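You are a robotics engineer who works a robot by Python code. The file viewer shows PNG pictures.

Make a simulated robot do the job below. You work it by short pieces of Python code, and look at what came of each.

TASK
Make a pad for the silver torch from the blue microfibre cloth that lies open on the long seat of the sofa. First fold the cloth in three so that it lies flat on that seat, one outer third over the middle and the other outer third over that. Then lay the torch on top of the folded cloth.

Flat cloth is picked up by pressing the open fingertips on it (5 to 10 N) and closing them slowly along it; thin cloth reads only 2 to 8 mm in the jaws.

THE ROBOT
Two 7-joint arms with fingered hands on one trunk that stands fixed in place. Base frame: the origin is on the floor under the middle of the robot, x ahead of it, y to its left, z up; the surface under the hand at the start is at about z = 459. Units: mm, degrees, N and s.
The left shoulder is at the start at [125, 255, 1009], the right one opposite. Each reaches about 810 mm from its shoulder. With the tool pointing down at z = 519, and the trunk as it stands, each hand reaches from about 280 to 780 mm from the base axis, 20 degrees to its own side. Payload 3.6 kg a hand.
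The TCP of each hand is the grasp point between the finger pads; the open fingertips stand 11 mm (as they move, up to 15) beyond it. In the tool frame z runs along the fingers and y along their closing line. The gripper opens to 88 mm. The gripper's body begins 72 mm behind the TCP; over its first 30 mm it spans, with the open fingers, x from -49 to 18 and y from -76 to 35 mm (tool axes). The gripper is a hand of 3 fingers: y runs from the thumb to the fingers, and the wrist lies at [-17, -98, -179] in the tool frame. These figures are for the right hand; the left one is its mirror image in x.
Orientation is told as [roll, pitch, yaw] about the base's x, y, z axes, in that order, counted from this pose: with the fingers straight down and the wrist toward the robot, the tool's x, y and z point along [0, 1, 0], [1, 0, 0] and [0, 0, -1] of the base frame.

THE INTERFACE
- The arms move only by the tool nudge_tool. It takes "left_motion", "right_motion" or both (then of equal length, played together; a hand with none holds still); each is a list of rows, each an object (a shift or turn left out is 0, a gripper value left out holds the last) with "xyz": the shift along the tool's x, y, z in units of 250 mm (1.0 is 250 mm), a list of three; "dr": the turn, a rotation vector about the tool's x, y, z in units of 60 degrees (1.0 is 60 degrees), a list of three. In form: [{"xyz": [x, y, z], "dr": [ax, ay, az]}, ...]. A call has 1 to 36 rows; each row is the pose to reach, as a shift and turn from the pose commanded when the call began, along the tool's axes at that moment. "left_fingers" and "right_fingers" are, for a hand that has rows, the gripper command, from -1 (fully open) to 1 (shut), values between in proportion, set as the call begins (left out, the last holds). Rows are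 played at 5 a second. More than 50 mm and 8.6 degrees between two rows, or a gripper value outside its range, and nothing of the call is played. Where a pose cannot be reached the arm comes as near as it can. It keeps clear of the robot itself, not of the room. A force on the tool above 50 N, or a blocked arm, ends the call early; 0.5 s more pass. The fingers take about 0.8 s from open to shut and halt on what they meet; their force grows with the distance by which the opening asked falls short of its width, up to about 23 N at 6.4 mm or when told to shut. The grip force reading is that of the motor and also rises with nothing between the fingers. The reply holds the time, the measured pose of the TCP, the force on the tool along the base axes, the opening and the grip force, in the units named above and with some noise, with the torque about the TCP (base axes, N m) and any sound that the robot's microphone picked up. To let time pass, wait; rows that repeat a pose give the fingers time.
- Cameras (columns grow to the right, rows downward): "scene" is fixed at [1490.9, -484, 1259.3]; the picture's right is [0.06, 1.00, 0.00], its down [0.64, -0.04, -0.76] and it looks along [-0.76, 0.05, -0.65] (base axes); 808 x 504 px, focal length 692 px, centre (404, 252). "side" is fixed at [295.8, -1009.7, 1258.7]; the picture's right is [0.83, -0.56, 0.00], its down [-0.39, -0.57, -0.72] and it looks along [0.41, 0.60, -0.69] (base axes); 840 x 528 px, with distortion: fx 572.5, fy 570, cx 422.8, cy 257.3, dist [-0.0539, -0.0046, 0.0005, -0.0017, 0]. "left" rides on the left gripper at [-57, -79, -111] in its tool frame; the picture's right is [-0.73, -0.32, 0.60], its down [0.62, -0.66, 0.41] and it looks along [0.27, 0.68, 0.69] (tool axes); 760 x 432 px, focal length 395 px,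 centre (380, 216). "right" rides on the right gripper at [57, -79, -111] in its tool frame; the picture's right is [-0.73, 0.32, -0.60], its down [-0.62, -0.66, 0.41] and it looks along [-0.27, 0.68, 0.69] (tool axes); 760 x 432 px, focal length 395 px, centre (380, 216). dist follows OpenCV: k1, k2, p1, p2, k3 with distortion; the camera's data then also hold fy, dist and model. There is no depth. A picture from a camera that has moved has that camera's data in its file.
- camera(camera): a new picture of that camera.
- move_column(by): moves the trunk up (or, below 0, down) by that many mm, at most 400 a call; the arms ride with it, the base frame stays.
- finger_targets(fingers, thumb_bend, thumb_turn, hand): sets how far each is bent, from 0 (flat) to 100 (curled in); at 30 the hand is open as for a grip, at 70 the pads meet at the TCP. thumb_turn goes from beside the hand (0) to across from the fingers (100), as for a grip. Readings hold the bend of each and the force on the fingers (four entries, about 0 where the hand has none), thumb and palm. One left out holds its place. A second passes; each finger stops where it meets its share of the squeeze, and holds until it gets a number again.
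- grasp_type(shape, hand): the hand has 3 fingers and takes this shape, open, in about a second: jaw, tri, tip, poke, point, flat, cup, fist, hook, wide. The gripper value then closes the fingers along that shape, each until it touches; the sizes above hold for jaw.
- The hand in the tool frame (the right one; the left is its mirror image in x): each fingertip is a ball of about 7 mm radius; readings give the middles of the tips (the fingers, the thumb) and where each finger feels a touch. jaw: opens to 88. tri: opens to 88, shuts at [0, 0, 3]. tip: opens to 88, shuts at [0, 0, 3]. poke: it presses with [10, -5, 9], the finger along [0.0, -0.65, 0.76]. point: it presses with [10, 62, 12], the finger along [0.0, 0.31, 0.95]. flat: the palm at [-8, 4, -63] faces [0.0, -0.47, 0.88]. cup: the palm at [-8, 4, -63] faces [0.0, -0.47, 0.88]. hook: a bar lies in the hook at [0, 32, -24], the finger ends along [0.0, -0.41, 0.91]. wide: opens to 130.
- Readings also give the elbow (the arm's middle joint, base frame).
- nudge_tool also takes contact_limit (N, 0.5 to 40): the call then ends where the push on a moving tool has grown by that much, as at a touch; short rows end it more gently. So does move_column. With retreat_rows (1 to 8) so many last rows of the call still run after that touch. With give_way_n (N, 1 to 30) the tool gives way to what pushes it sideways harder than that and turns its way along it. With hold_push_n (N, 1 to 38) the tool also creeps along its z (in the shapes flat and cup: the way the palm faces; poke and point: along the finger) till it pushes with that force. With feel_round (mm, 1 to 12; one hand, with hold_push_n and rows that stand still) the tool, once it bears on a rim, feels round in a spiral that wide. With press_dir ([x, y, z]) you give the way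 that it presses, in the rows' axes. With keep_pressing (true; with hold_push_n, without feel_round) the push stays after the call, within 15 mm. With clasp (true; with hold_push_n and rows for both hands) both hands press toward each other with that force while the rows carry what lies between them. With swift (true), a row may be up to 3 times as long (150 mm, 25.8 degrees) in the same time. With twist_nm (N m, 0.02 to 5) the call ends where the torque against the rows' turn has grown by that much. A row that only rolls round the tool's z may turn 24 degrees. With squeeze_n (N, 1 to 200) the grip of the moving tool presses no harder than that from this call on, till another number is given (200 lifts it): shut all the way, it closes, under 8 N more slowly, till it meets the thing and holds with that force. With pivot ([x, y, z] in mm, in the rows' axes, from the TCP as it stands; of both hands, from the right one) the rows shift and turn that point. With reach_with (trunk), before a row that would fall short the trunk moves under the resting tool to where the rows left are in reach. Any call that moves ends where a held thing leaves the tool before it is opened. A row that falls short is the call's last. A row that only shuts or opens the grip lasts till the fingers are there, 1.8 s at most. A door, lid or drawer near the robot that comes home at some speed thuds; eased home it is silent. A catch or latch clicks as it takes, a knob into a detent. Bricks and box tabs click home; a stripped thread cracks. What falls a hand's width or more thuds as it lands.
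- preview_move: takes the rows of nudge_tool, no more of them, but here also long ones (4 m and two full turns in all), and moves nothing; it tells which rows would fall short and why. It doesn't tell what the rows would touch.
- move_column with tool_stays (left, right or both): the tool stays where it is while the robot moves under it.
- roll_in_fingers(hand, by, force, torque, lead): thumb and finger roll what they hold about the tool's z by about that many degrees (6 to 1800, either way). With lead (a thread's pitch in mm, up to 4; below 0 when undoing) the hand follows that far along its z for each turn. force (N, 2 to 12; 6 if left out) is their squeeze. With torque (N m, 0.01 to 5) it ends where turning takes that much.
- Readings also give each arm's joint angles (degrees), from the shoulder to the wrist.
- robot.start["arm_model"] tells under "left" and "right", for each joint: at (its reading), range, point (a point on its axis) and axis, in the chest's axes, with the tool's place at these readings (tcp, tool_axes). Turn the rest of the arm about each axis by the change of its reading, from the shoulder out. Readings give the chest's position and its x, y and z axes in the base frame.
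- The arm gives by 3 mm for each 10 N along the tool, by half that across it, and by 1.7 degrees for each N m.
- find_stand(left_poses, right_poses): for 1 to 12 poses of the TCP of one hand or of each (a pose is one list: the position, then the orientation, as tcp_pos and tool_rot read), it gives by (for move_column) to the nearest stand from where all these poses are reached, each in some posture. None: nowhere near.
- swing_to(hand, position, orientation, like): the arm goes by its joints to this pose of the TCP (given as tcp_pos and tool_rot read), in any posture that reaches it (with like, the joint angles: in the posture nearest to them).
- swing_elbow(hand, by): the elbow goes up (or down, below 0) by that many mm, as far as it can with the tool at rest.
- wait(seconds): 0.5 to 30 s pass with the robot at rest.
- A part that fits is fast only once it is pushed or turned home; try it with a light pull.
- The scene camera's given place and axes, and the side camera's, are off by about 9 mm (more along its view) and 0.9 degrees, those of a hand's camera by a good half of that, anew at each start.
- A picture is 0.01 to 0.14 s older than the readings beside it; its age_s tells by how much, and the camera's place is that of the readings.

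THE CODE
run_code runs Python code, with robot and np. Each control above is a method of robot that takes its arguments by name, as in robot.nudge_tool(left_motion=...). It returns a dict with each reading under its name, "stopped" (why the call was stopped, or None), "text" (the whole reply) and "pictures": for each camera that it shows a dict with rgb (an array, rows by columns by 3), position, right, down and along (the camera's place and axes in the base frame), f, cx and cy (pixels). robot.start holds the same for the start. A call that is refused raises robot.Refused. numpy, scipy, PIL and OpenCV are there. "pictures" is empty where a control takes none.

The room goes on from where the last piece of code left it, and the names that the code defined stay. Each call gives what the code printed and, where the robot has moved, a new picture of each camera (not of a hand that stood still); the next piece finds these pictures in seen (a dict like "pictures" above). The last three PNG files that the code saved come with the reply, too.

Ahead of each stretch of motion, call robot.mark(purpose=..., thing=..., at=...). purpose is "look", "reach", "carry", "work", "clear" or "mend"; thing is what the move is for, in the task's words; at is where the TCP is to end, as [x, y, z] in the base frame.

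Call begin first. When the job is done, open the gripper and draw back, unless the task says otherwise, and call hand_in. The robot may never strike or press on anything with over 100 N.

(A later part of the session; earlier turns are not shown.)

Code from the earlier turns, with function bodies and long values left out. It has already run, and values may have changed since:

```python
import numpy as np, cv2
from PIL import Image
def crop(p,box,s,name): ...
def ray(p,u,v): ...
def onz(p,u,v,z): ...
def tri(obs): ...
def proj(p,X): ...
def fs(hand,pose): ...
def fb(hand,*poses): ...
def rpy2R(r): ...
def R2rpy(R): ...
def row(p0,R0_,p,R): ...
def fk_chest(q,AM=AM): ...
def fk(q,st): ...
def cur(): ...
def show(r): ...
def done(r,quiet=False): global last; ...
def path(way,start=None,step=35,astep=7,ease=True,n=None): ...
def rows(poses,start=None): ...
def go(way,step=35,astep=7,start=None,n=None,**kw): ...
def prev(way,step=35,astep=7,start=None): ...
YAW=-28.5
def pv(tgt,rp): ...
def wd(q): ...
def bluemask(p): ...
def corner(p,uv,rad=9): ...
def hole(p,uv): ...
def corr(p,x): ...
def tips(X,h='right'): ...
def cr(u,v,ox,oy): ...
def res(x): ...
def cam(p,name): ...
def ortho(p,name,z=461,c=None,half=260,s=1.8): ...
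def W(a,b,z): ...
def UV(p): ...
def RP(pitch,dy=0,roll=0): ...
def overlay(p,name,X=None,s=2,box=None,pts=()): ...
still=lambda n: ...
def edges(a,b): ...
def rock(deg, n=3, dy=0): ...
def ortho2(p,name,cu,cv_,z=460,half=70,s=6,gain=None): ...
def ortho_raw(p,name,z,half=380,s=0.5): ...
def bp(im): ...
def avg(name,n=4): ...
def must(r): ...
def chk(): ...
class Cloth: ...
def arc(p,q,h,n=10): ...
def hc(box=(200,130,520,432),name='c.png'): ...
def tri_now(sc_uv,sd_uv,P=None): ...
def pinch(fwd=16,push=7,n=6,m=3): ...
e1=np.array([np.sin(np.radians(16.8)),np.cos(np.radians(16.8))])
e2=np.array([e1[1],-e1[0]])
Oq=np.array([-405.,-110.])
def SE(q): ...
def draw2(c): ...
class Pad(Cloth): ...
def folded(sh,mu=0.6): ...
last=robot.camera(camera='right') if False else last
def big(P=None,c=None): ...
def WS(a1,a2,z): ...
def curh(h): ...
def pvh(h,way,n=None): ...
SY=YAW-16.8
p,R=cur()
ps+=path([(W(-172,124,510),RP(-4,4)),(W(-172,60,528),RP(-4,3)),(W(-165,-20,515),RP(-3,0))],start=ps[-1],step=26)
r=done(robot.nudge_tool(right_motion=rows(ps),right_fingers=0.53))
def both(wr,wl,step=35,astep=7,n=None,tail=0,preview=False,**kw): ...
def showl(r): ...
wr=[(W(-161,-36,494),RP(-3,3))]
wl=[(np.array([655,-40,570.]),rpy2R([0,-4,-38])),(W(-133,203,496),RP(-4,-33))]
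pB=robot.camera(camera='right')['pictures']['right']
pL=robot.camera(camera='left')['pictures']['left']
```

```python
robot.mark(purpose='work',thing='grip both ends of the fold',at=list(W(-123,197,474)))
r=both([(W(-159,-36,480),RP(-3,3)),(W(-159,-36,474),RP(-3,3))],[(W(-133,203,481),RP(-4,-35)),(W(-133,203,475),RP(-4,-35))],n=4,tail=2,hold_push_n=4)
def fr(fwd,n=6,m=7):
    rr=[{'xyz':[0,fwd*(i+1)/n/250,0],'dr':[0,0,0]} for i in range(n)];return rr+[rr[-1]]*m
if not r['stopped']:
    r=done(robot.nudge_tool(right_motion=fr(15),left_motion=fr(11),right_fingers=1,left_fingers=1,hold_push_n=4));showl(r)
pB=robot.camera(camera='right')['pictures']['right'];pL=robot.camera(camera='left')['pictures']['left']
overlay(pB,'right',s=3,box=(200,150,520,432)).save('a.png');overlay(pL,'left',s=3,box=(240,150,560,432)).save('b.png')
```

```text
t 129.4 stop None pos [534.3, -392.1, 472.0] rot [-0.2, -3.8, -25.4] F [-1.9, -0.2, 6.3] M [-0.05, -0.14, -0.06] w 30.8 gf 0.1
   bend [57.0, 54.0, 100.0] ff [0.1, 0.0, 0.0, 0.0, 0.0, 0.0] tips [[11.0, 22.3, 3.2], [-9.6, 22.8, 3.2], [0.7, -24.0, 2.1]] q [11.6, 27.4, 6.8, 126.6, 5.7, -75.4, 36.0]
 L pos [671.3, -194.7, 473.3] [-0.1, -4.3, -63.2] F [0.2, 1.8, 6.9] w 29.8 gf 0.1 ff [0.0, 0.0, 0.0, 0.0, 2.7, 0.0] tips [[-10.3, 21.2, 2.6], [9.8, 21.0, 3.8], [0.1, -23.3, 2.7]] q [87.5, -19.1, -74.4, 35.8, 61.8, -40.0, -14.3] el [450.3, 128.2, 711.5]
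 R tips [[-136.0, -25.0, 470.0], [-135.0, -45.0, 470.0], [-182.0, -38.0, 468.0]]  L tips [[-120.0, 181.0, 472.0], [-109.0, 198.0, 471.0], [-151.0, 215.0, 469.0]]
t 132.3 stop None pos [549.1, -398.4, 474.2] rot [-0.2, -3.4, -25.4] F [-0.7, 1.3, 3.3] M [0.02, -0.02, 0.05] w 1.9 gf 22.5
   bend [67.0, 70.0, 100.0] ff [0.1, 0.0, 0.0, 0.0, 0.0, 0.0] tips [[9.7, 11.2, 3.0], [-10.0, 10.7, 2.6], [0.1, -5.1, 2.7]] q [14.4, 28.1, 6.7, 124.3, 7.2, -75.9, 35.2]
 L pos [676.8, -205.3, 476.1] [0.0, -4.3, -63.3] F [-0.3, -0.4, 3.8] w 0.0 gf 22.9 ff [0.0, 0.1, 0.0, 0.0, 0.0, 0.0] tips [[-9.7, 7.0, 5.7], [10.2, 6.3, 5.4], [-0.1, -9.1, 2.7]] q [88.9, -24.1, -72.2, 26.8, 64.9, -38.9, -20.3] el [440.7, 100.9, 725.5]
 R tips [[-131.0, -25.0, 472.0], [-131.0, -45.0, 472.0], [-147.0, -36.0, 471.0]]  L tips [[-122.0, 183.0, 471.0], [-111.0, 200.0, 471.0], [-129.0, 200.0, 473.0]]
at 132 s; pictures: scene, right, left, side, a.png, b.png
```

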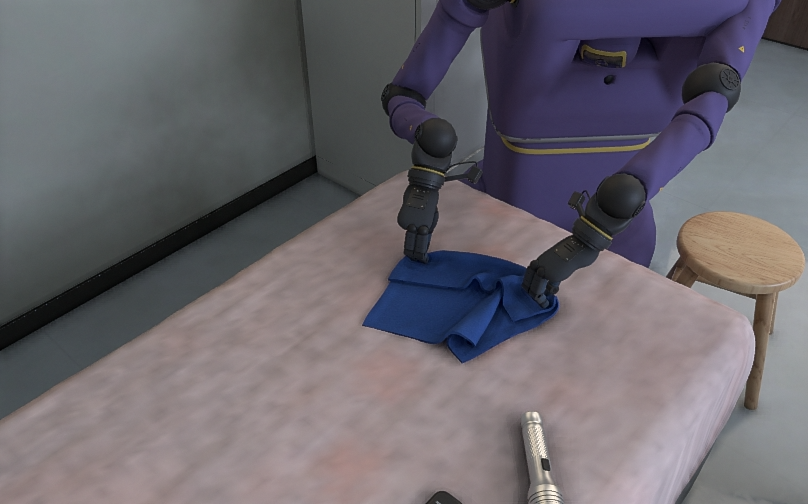

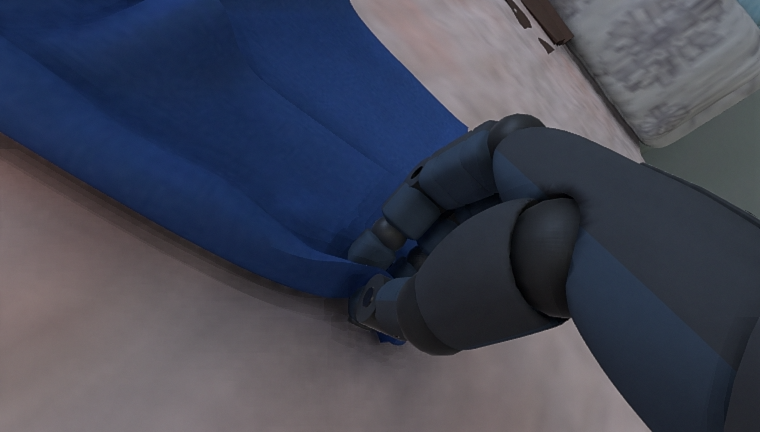

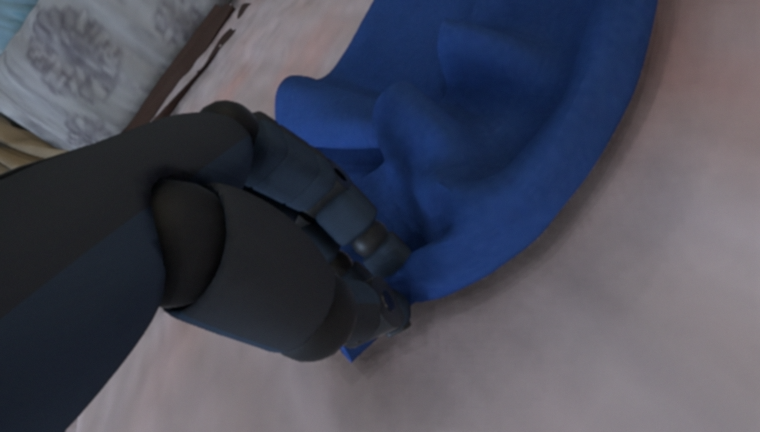

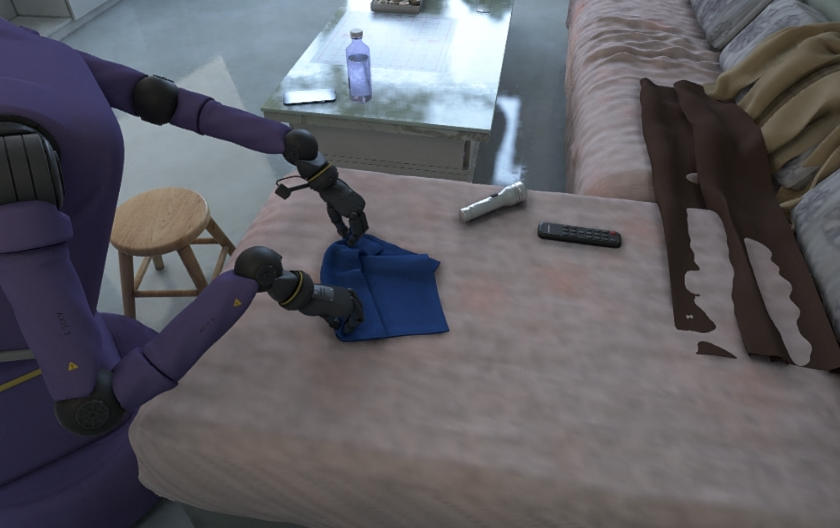

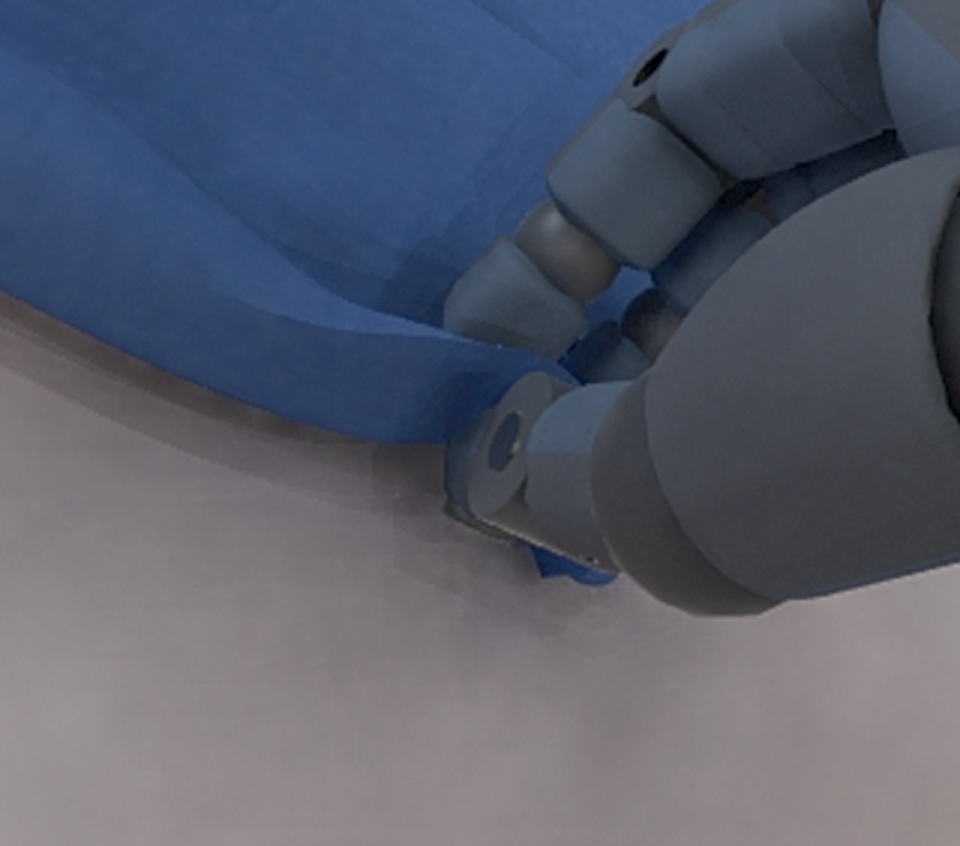

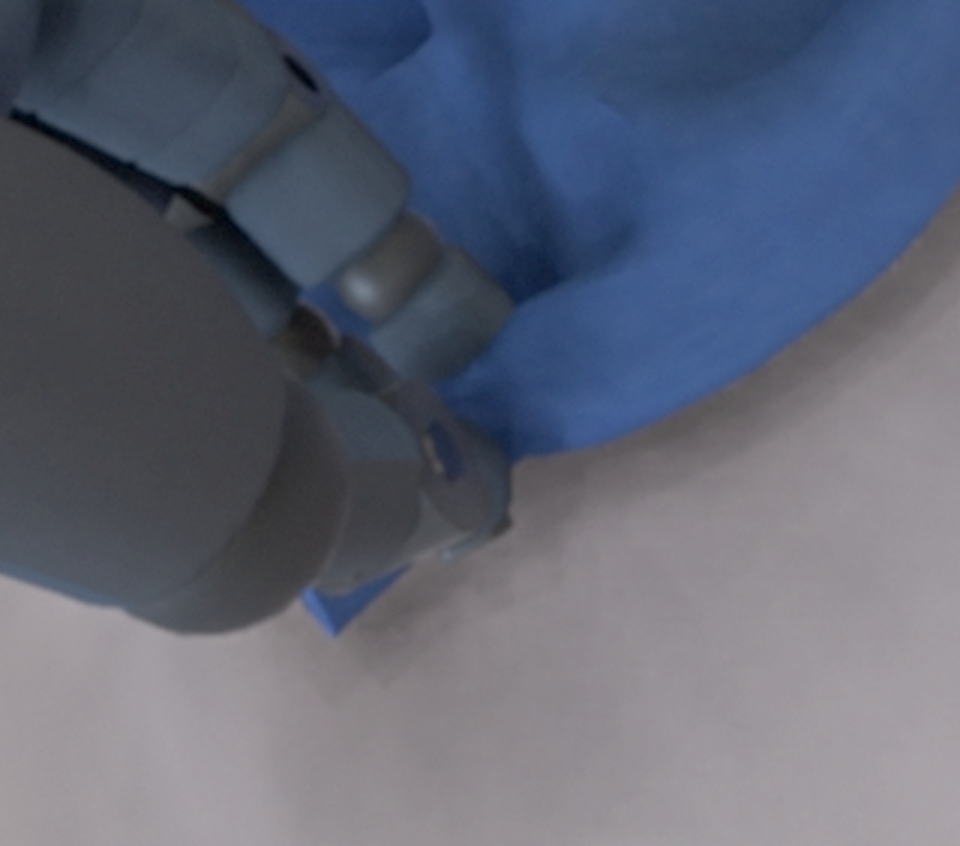

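```python
robot.mark(purpose='mend',thing='draw the bunched cloth flat',at=list(WS(178,190,560)))
print(SE(UV(curh('right')[0])),SE(UV(curh('left')[0])))
wr=[(WS(152,225,492),rpy2R([0,-5,-28])),(WS(172,200,555),rpy2R([0,-10,-38]))]
wl=[(WS(392,176,494),rpy2R([0,-6,-57])),(WS(428,172,555),rpy2R([0,-10,-42]))]
both(wr,wl,step=11,astep=3,preview=True)
r=both(wr,wl,step=11,astep=3)
big(c=(-80,100));
```

```text
[147.3 230.1] [373.9 182.7]
every row is in reach
t 135.5 stop None pos [543.5, -361.0, 554.0] rot [0.0, -9.6, -37.8] F [0.6, 0.9, 0.0] M [0.06, -0.01, 0.01] w 1.9 gf 23.1
   bend [67.0, 70.0, 100.0] ff [0.0, 0.0, 0.1, 0.0, 0.0, 0.1] tips [[9.7, 11.2, 3.0], [-10.0, 10.7, 2.6], [-0.7, -5.1, 3.0]] q [22.3, 21.4, -0.4, 138.1, -11.4, -97.1, 42.5]
 L pos [706.1, -159.3, 552.9] [0.5, -9.5, -42.4] F [-0.6, -0.5, 0.3] w 0.0 gf 22.9 ff [0.0, 0.1, 0.0, 0.0, 0.0, 0.0] tips [[-9.7, 7.0, 5.7], [10.2, 6.3, 5.4], [0.7, -9.3, 2.4]] q [96.6, -6.0, -83.6, 62.4, 41.2, -46.6, 36.0] el [486.8, 192.9, 740.8]
 R tips [[-152.0, 2.0, 553.0], [-156.0, -17.0, 553.0], [-170.0, -5.0, 550.0]]  L tips [[-113.0, 238.0, 548.0], [-109.0, 258.0, 549.0], [-127.0, 252.0, 549.0]]
at 136 s; pictures: scene, right, left, side, a.png, b.png
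```

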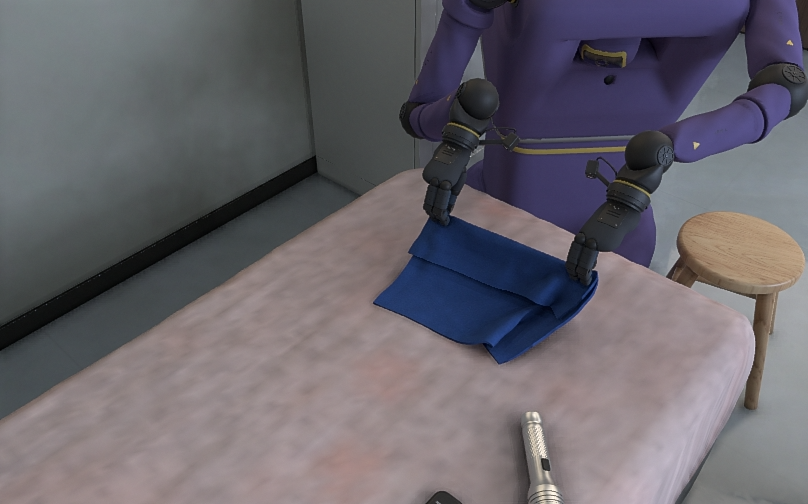

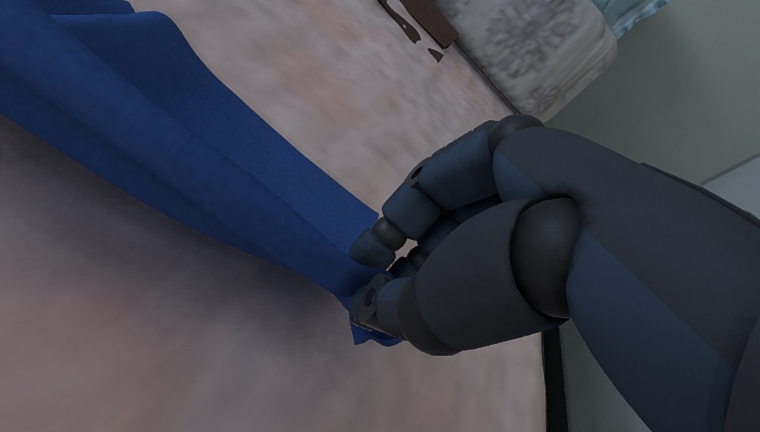

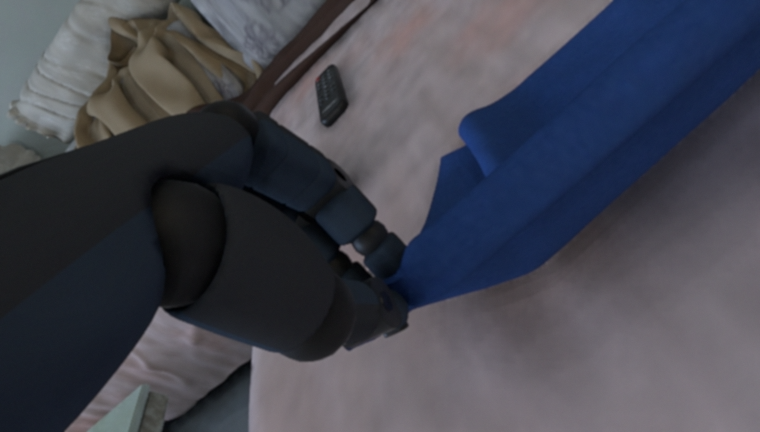

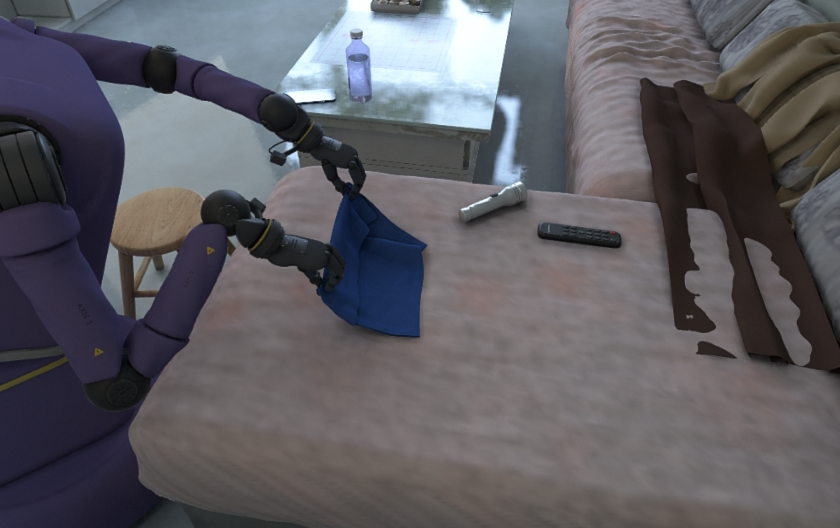

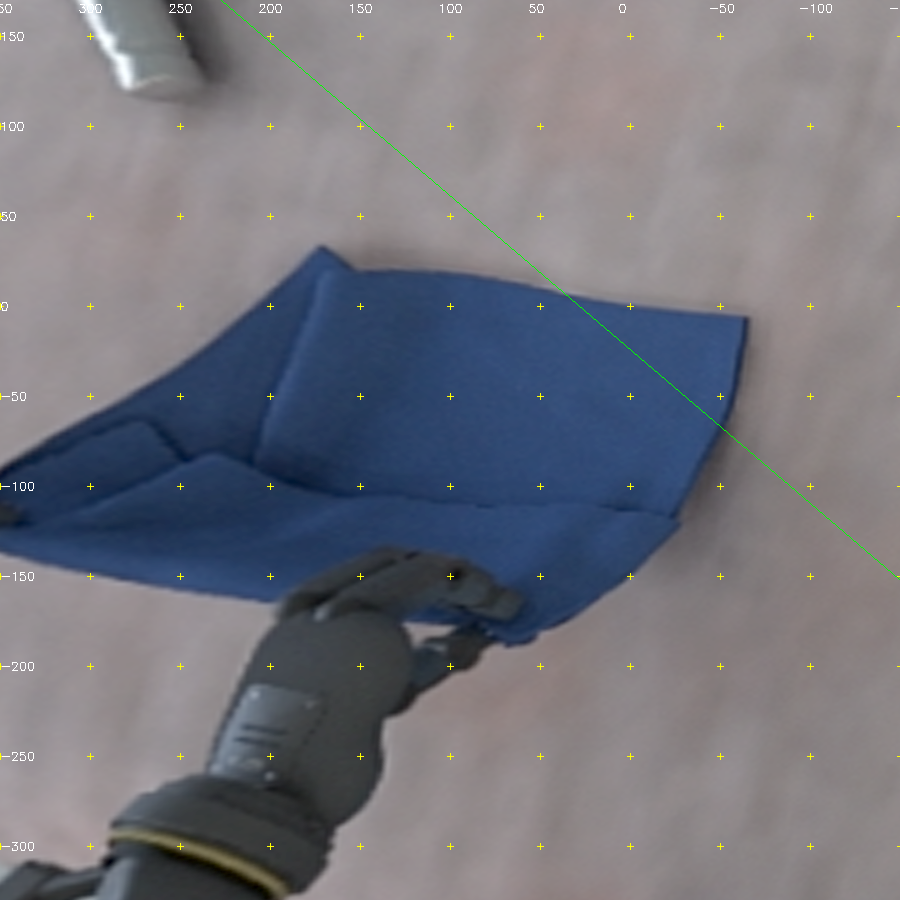

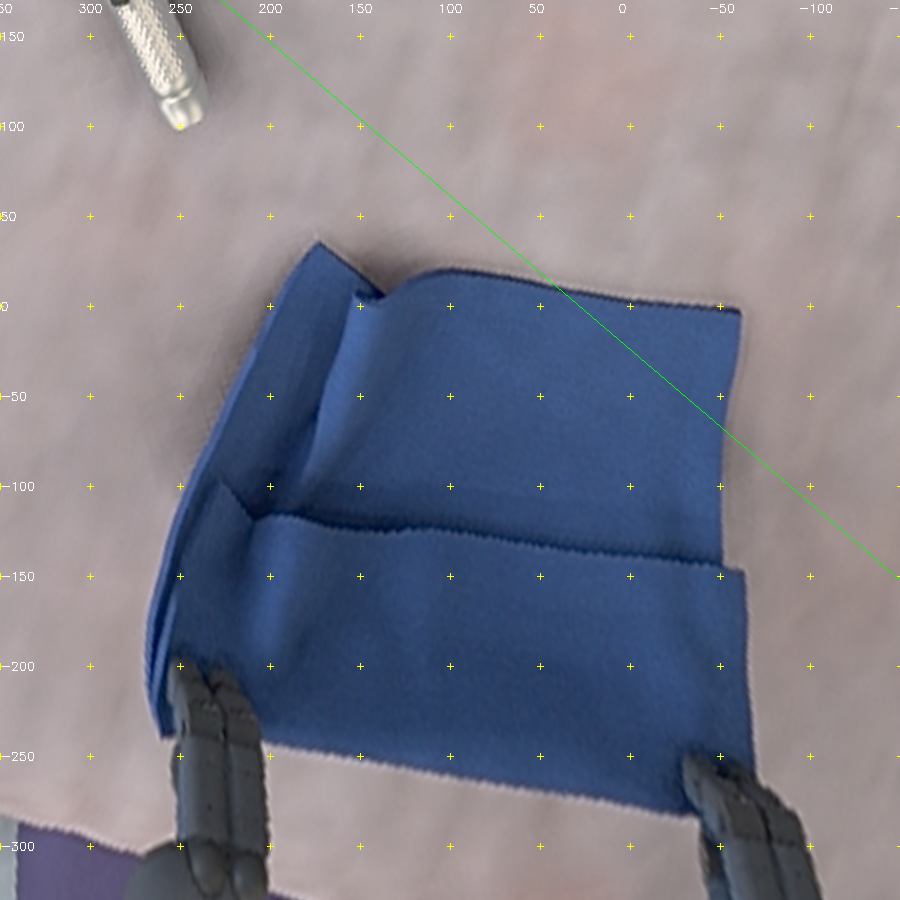

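```python
wr=[(WS(180,228,615),rpy2R([0,-20,-42])),(WS(187,262,672),rpy2R([0,-28,SY]))]
wl=[(WS(437,215,615),rpy2R([0,-20,-44])),(WS(445,260,672),rpy2R([0,-28,SY]))]
both(wr,wl,step=16,astep=3,preview=True)
fin_r=[(WS(187,170,575),rpy2R([0,-18,SY])),(WS(187,70,482),rpy2R([0,-6,SY]))];fin_l=[(WS(445,170,575),rpy2R([0,-18,SY])),(WS(445,70,482),rpy2R([0,-6,SY]))]
both(wr+fin_r,wl+fin_l,step=20,astep=4,preview=True)
```

```text
every row is in reach
every row is in reach
at 136 s; pictures: scene, side
```

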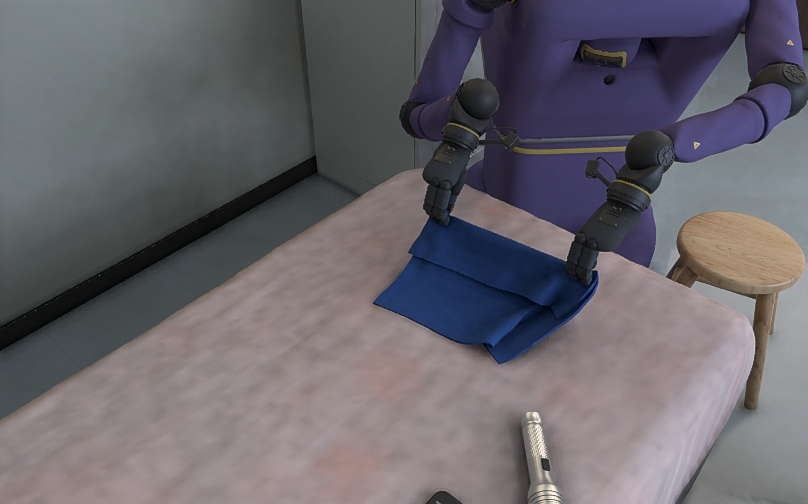

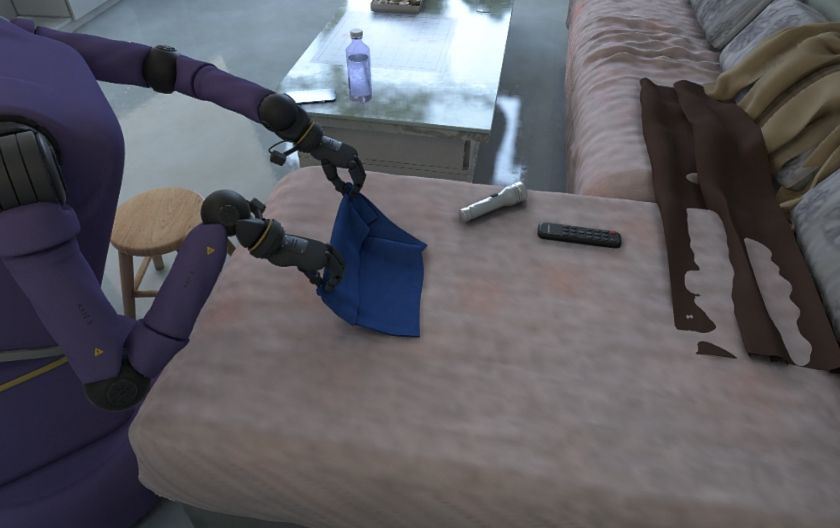

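```python
r=both(wr,wl,step=16,astep=3)
overlay(robot.camera(camera='scene')['pictures']['scene'],'scene',s=4,box=(370,130,640,400)).save('a.png')
overlay(robot.camera(camera='side')['pictures']['side'],'side',s=4,box=(290,120,480,370)).save('b.png')
```

```text
t 139.4 stop None pos [602.0, -391.5, 673.1] rot [0.2, -27.7, -45.3] F [-0.2, -0.2, 0.4] M [0.02, 0.01, 0.02] w 1.9 gf 23.2
   bend [67.0, 70.0, 100.0] ff [0.0, 0.0, 0.0, 0.1, 0.0, 0.1] tips [[9.7, 11.2, 3.0], [-10.0, 10.7, 2.6], [-1.2, -4.8, 1.5]] q [41.0, 24.2, -5.7, 137.3, -25.0, -103.4, 39.9]
 L pos [781.7, -209.1, 673.7] [-0.5, -28.1, -45.0] F [-0.3, 1.2, 0.0] w 0.0 gf 23.3 ff [0.1, 0.0, 0.0, 0.0, 0.0, 0.0] tips [[-9.7, 7.0, 5.7], [10.2, 6.3, 5.4], [0.9, -8.3, 2.5]] q [106.9, -13.7, -81.6, 44.5, 49.9, -27.1, 27.5] el [489.9, 154.5, 796.4]
 R tips [[-85.0, 2.0, 676.0], [-92.0, -17.0, 676.0], [-103.0, -4.0, 670.0]]  L tips [[-22.0, 230.0, 672.0], [-17.0, 249.0, 672.0], [-34.0, 244.0, 668.0]]
at 140 s; pictures: scene, right, left, side, a.png, b.png
```

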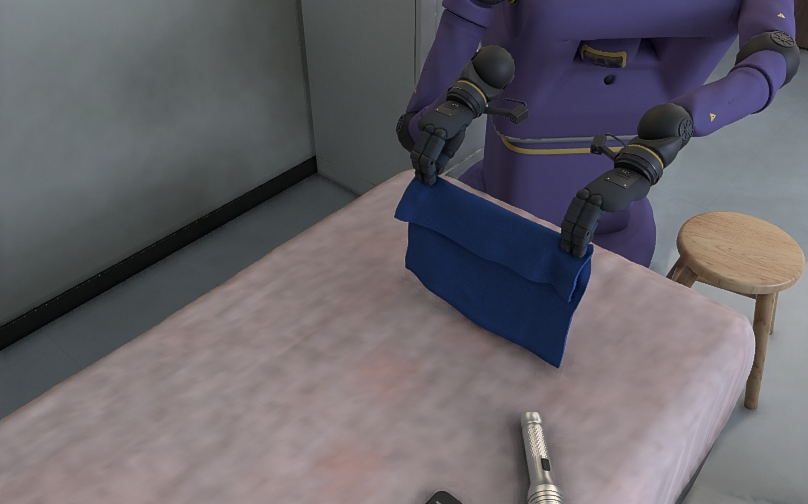

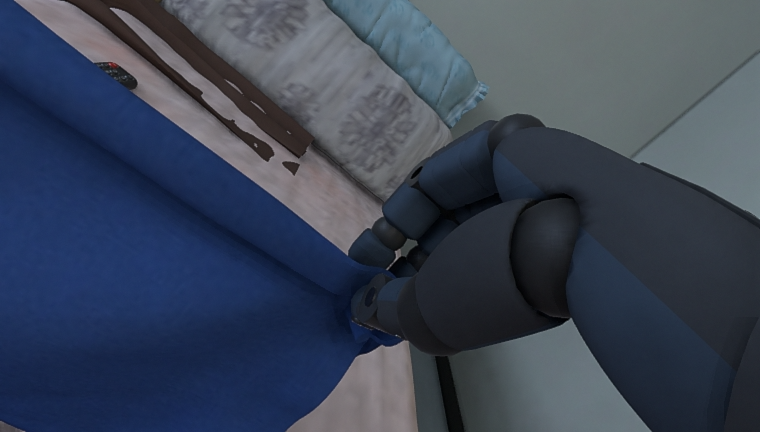

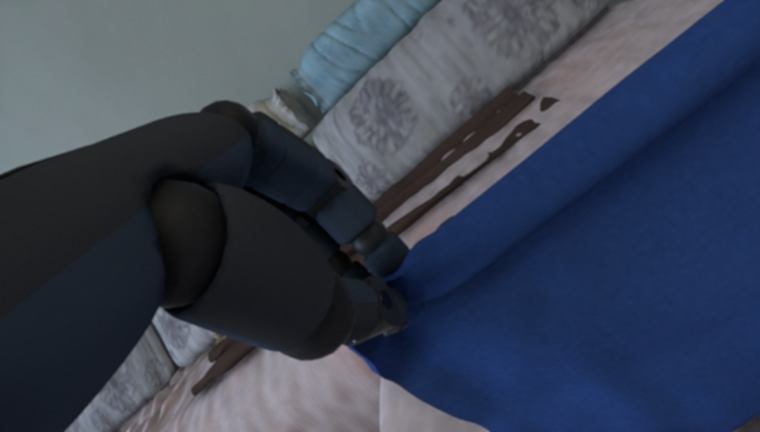

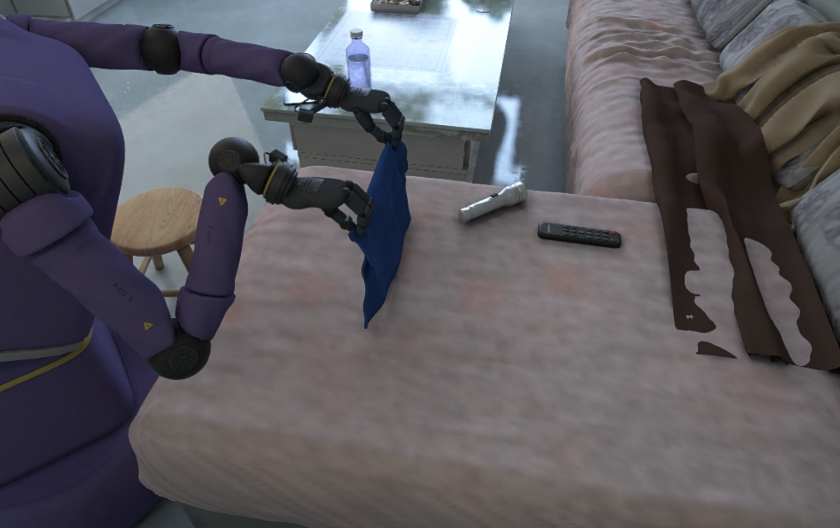

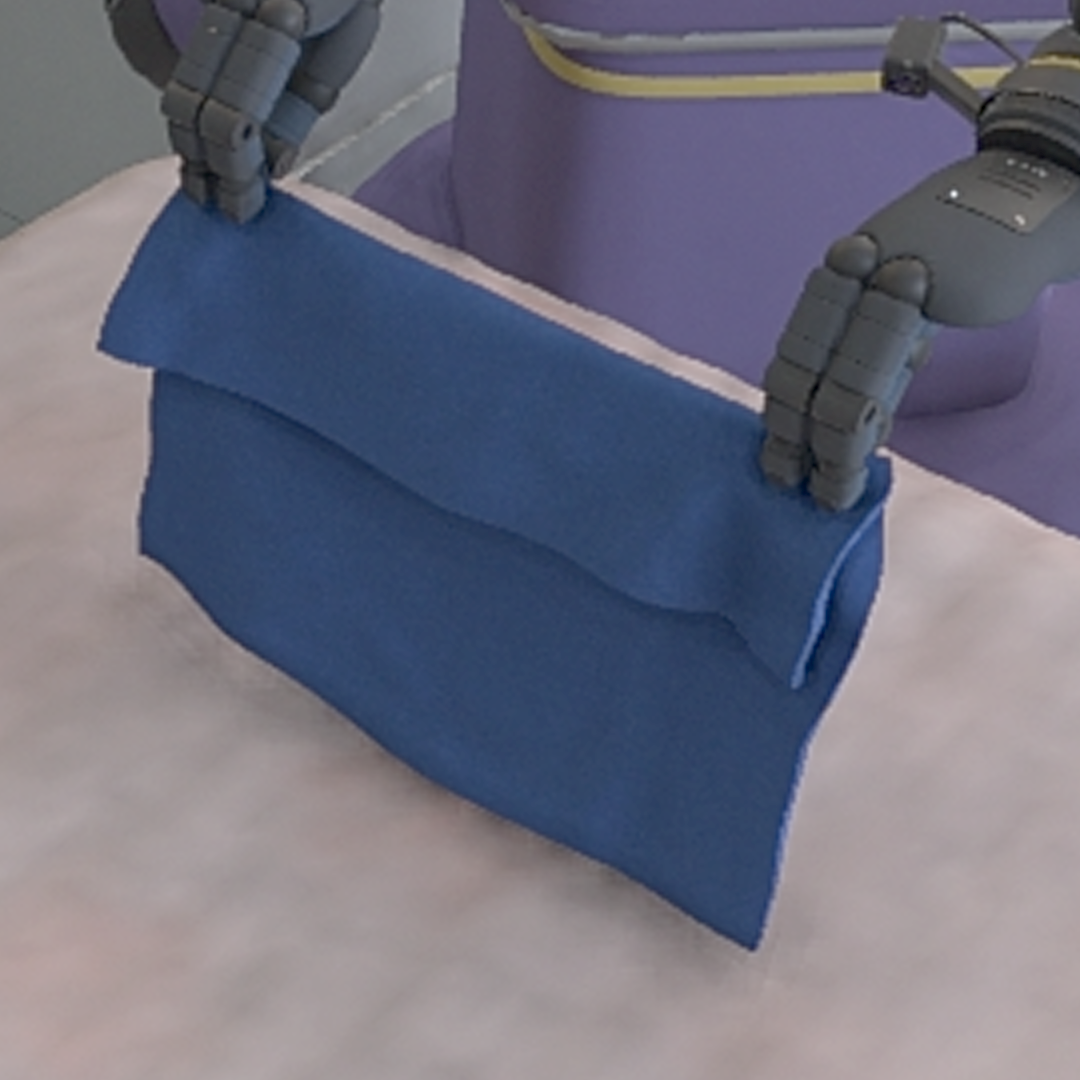

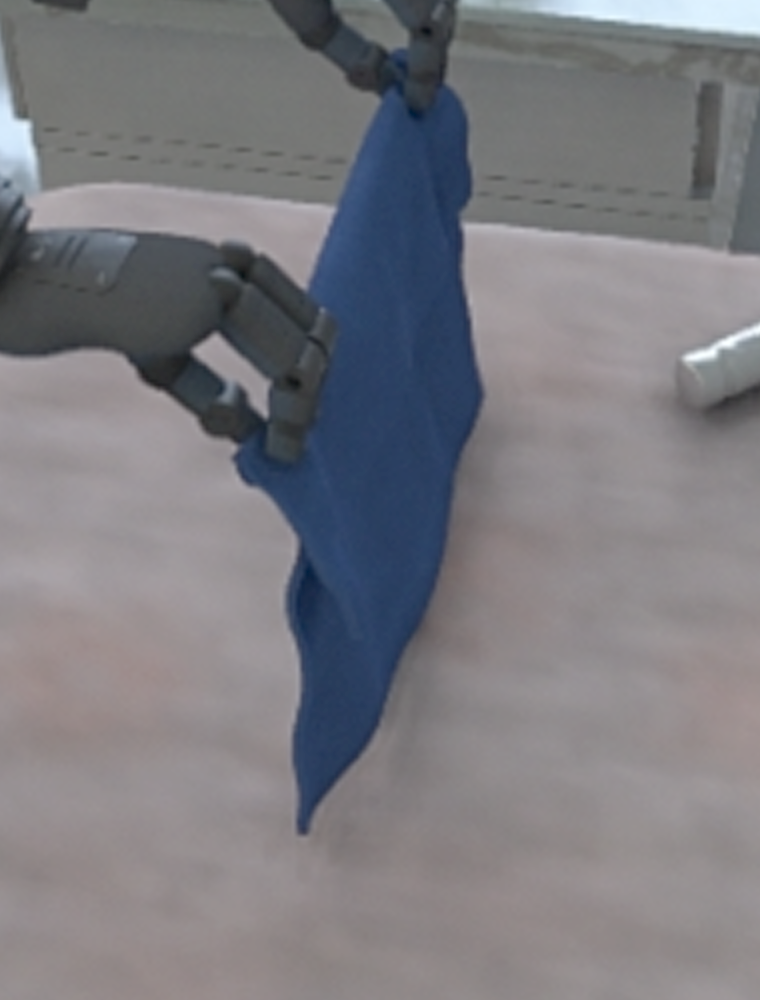

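```python
import inspect
print(fin_r,fin_l)
from PIL import Image
for n in ['scene','side']:
    r=robot.camera(camera=n)
    Image.fromarray(r['pictures'][n]['rgb']).resize((1616,1008) if n=='scene' else (1680,1056),Image.LANCZOS).save(n+'_now.png')
print(r['text'])
```

```text
[(array([ 535.1, -327.7,  575. ]), array([[ 0.7,  0.7,  0.2],
       [ 0.7, -0.7, -0.2],
       [ 0. ,  0.3, -1. ]])), (array([ 464.7, -256.7,  482. ]), array([[ 0.7,  0.7,  0.1],
       [ 0.7, -0.7, -0.1],
       [ 0. ,  0.1, -1. ]]))] [(array([ 718.5, -146.2,  575. ]), array([[ 0.7,  0.7,  0.2],
       [ 0.7, -0.7, -0.2],
       [ 0. ,  0.3, -1. ]])), (array([648.1, -75.2, 482. ]), array([[ 0.7,  0.7,  0.1],
       [ 0.7, -0.7, -0.1],
       [ 0. ,  0.1, -1. ]]))]
taken
at 140 s; pictures: scene_now.png, side_now.png
```

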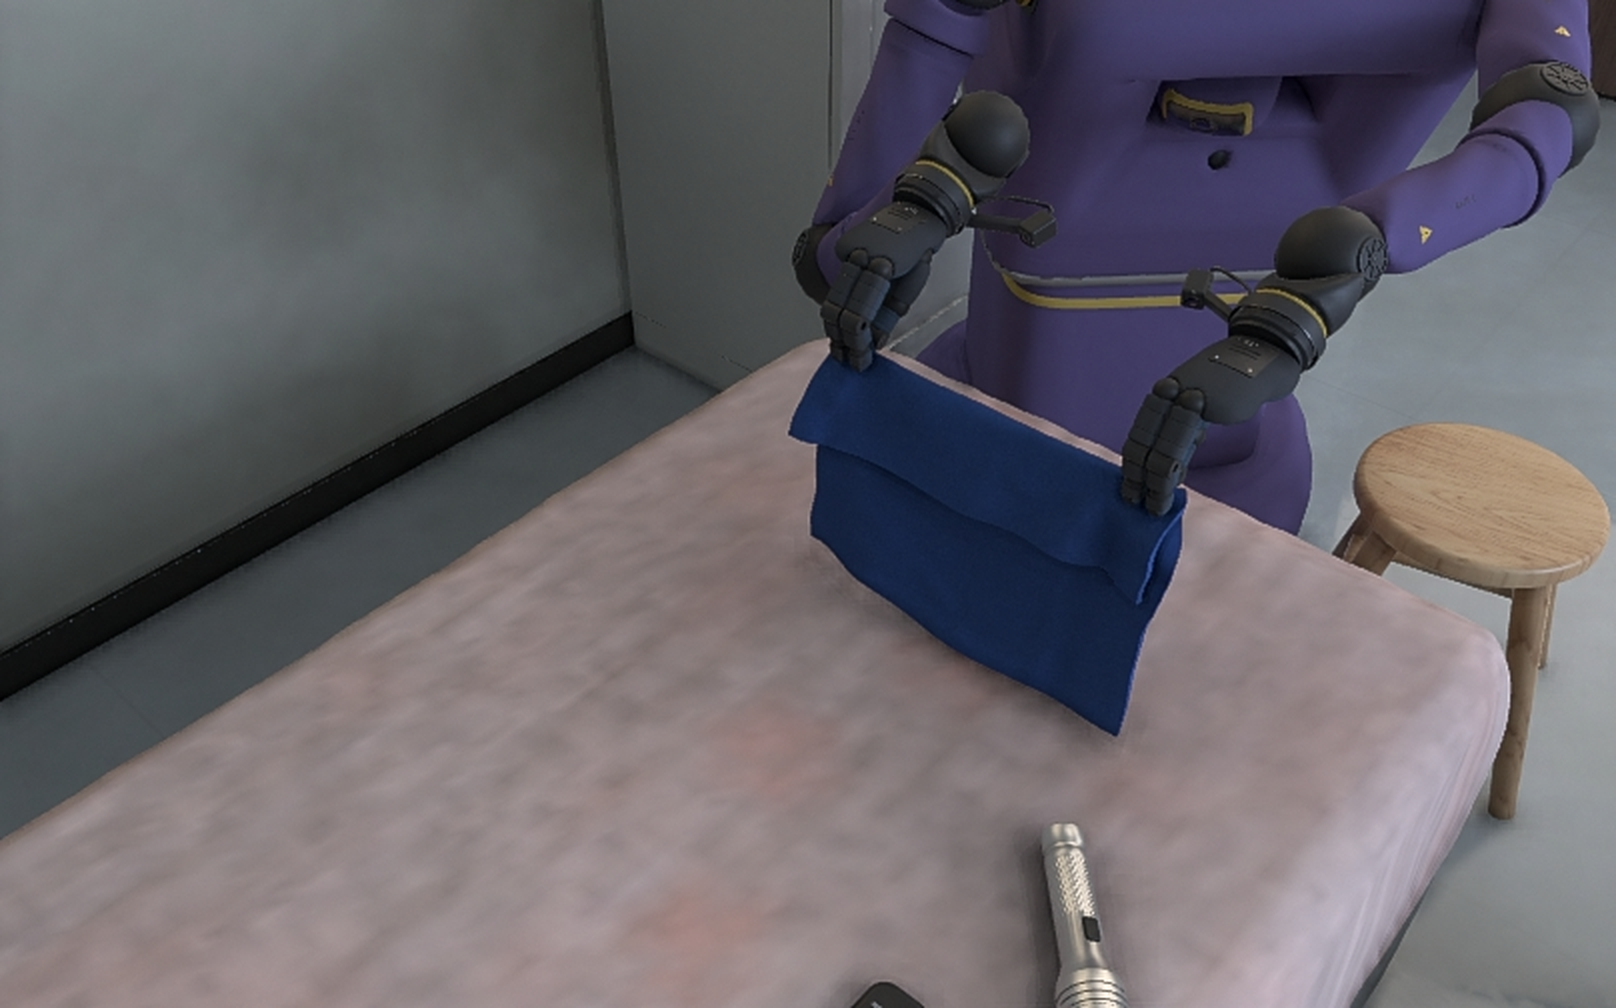

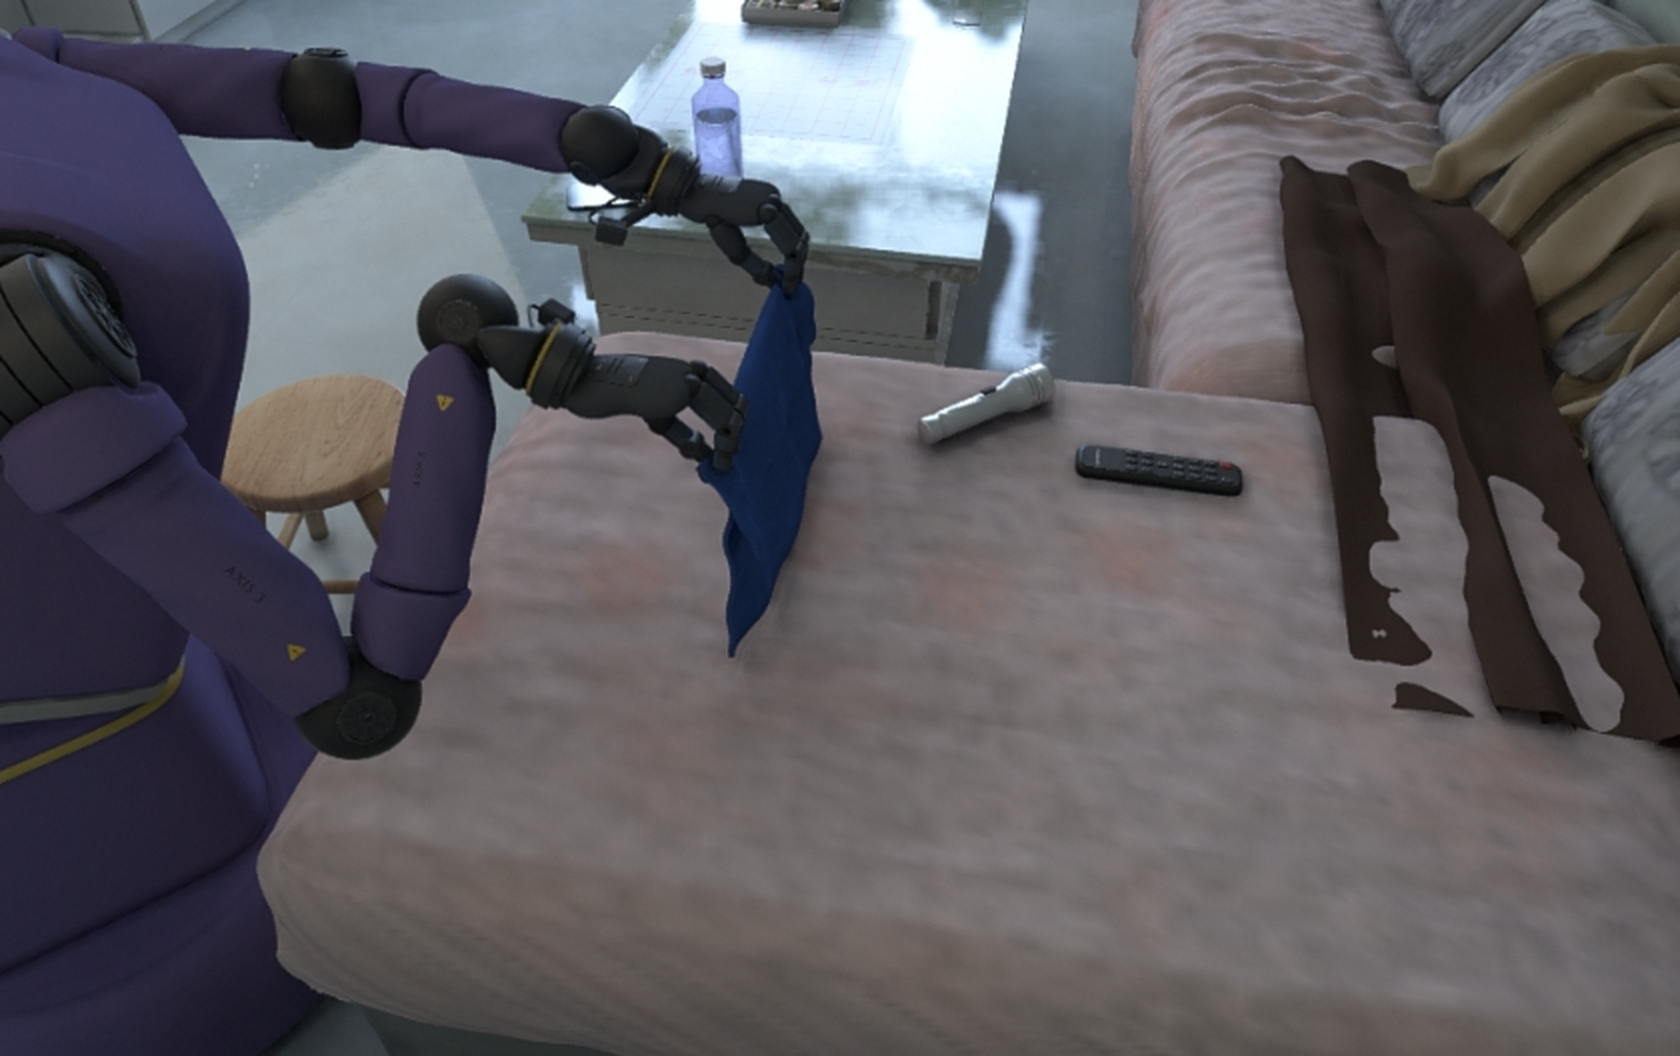

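```python
robot.mark(purpose='mend',thing='blue microfibre cloth',at=list(map(float,WS(187,70,482))))
wr=[(WS(187,228,655),rpy2R([0,-25,SY])),(WS(187,165,580),rpy2R([0,-18,SY]))]
wl=[(WS(445,226,655),rpy2R([0,-25,SY])),(WS(445,165,580),rpy2R([0,-18,SY]))]
both(wr,wl,step=15,astep=3,preview=True)
r=both(wr,wl,step=15,astep=3)
P=big(c=(-120,130))
```

```text
every row is in reach
t 143.7 stop None pos [529.8, -325.4, 577.3] rot [-0.3, -18.2, -45.3] F [0.6, 0.9, 0.7] M [0.03, 0.01, 0.02] w 1.9 gf 23.0
   bend [67.0, 70.0, 100.0] ff [0.0, 0.1, 0.1, 0.1, 0.0, 0.0] tips [[9.7, 11.2, 3.0], [-10.0, 10.7, 2.6], [-0.9, -5.0, 3.0]] q [22.3, 11.3, -11.4, 142.5, -36.9, -99.4, 42.7]
 L pos [717.5, -143.1, 578.9] [0.0, -18.4, -45.1] F [-1.3, -0.8, -0.1] w 0.0 gf 22.9 ff [0.0, 0.0, 0.0, 0.0, 0.0, 0.1] tips [[-9.7, 7.0, 5.7], [10.2, 6.3, 5.4], [1.0, -8.7, 3.2]] q [100.4, 1.8, -88.8, 71.8, 37.4, -37.8, 44.3] el [497.8, 235.4, 754.5]
 R tips [[-180.0, 25.0, 578.0], [-186.0, 7.0, 578.0], [-198.0, 20.0, 573.0]]  L tips [[-111.0, 257.0, 576.0], [-106.0, 277.0, 576.0], [-123.0, 272.0, 573.0]]
at 144 s; pictures: scene, right, left, side, a.png, b.png
```

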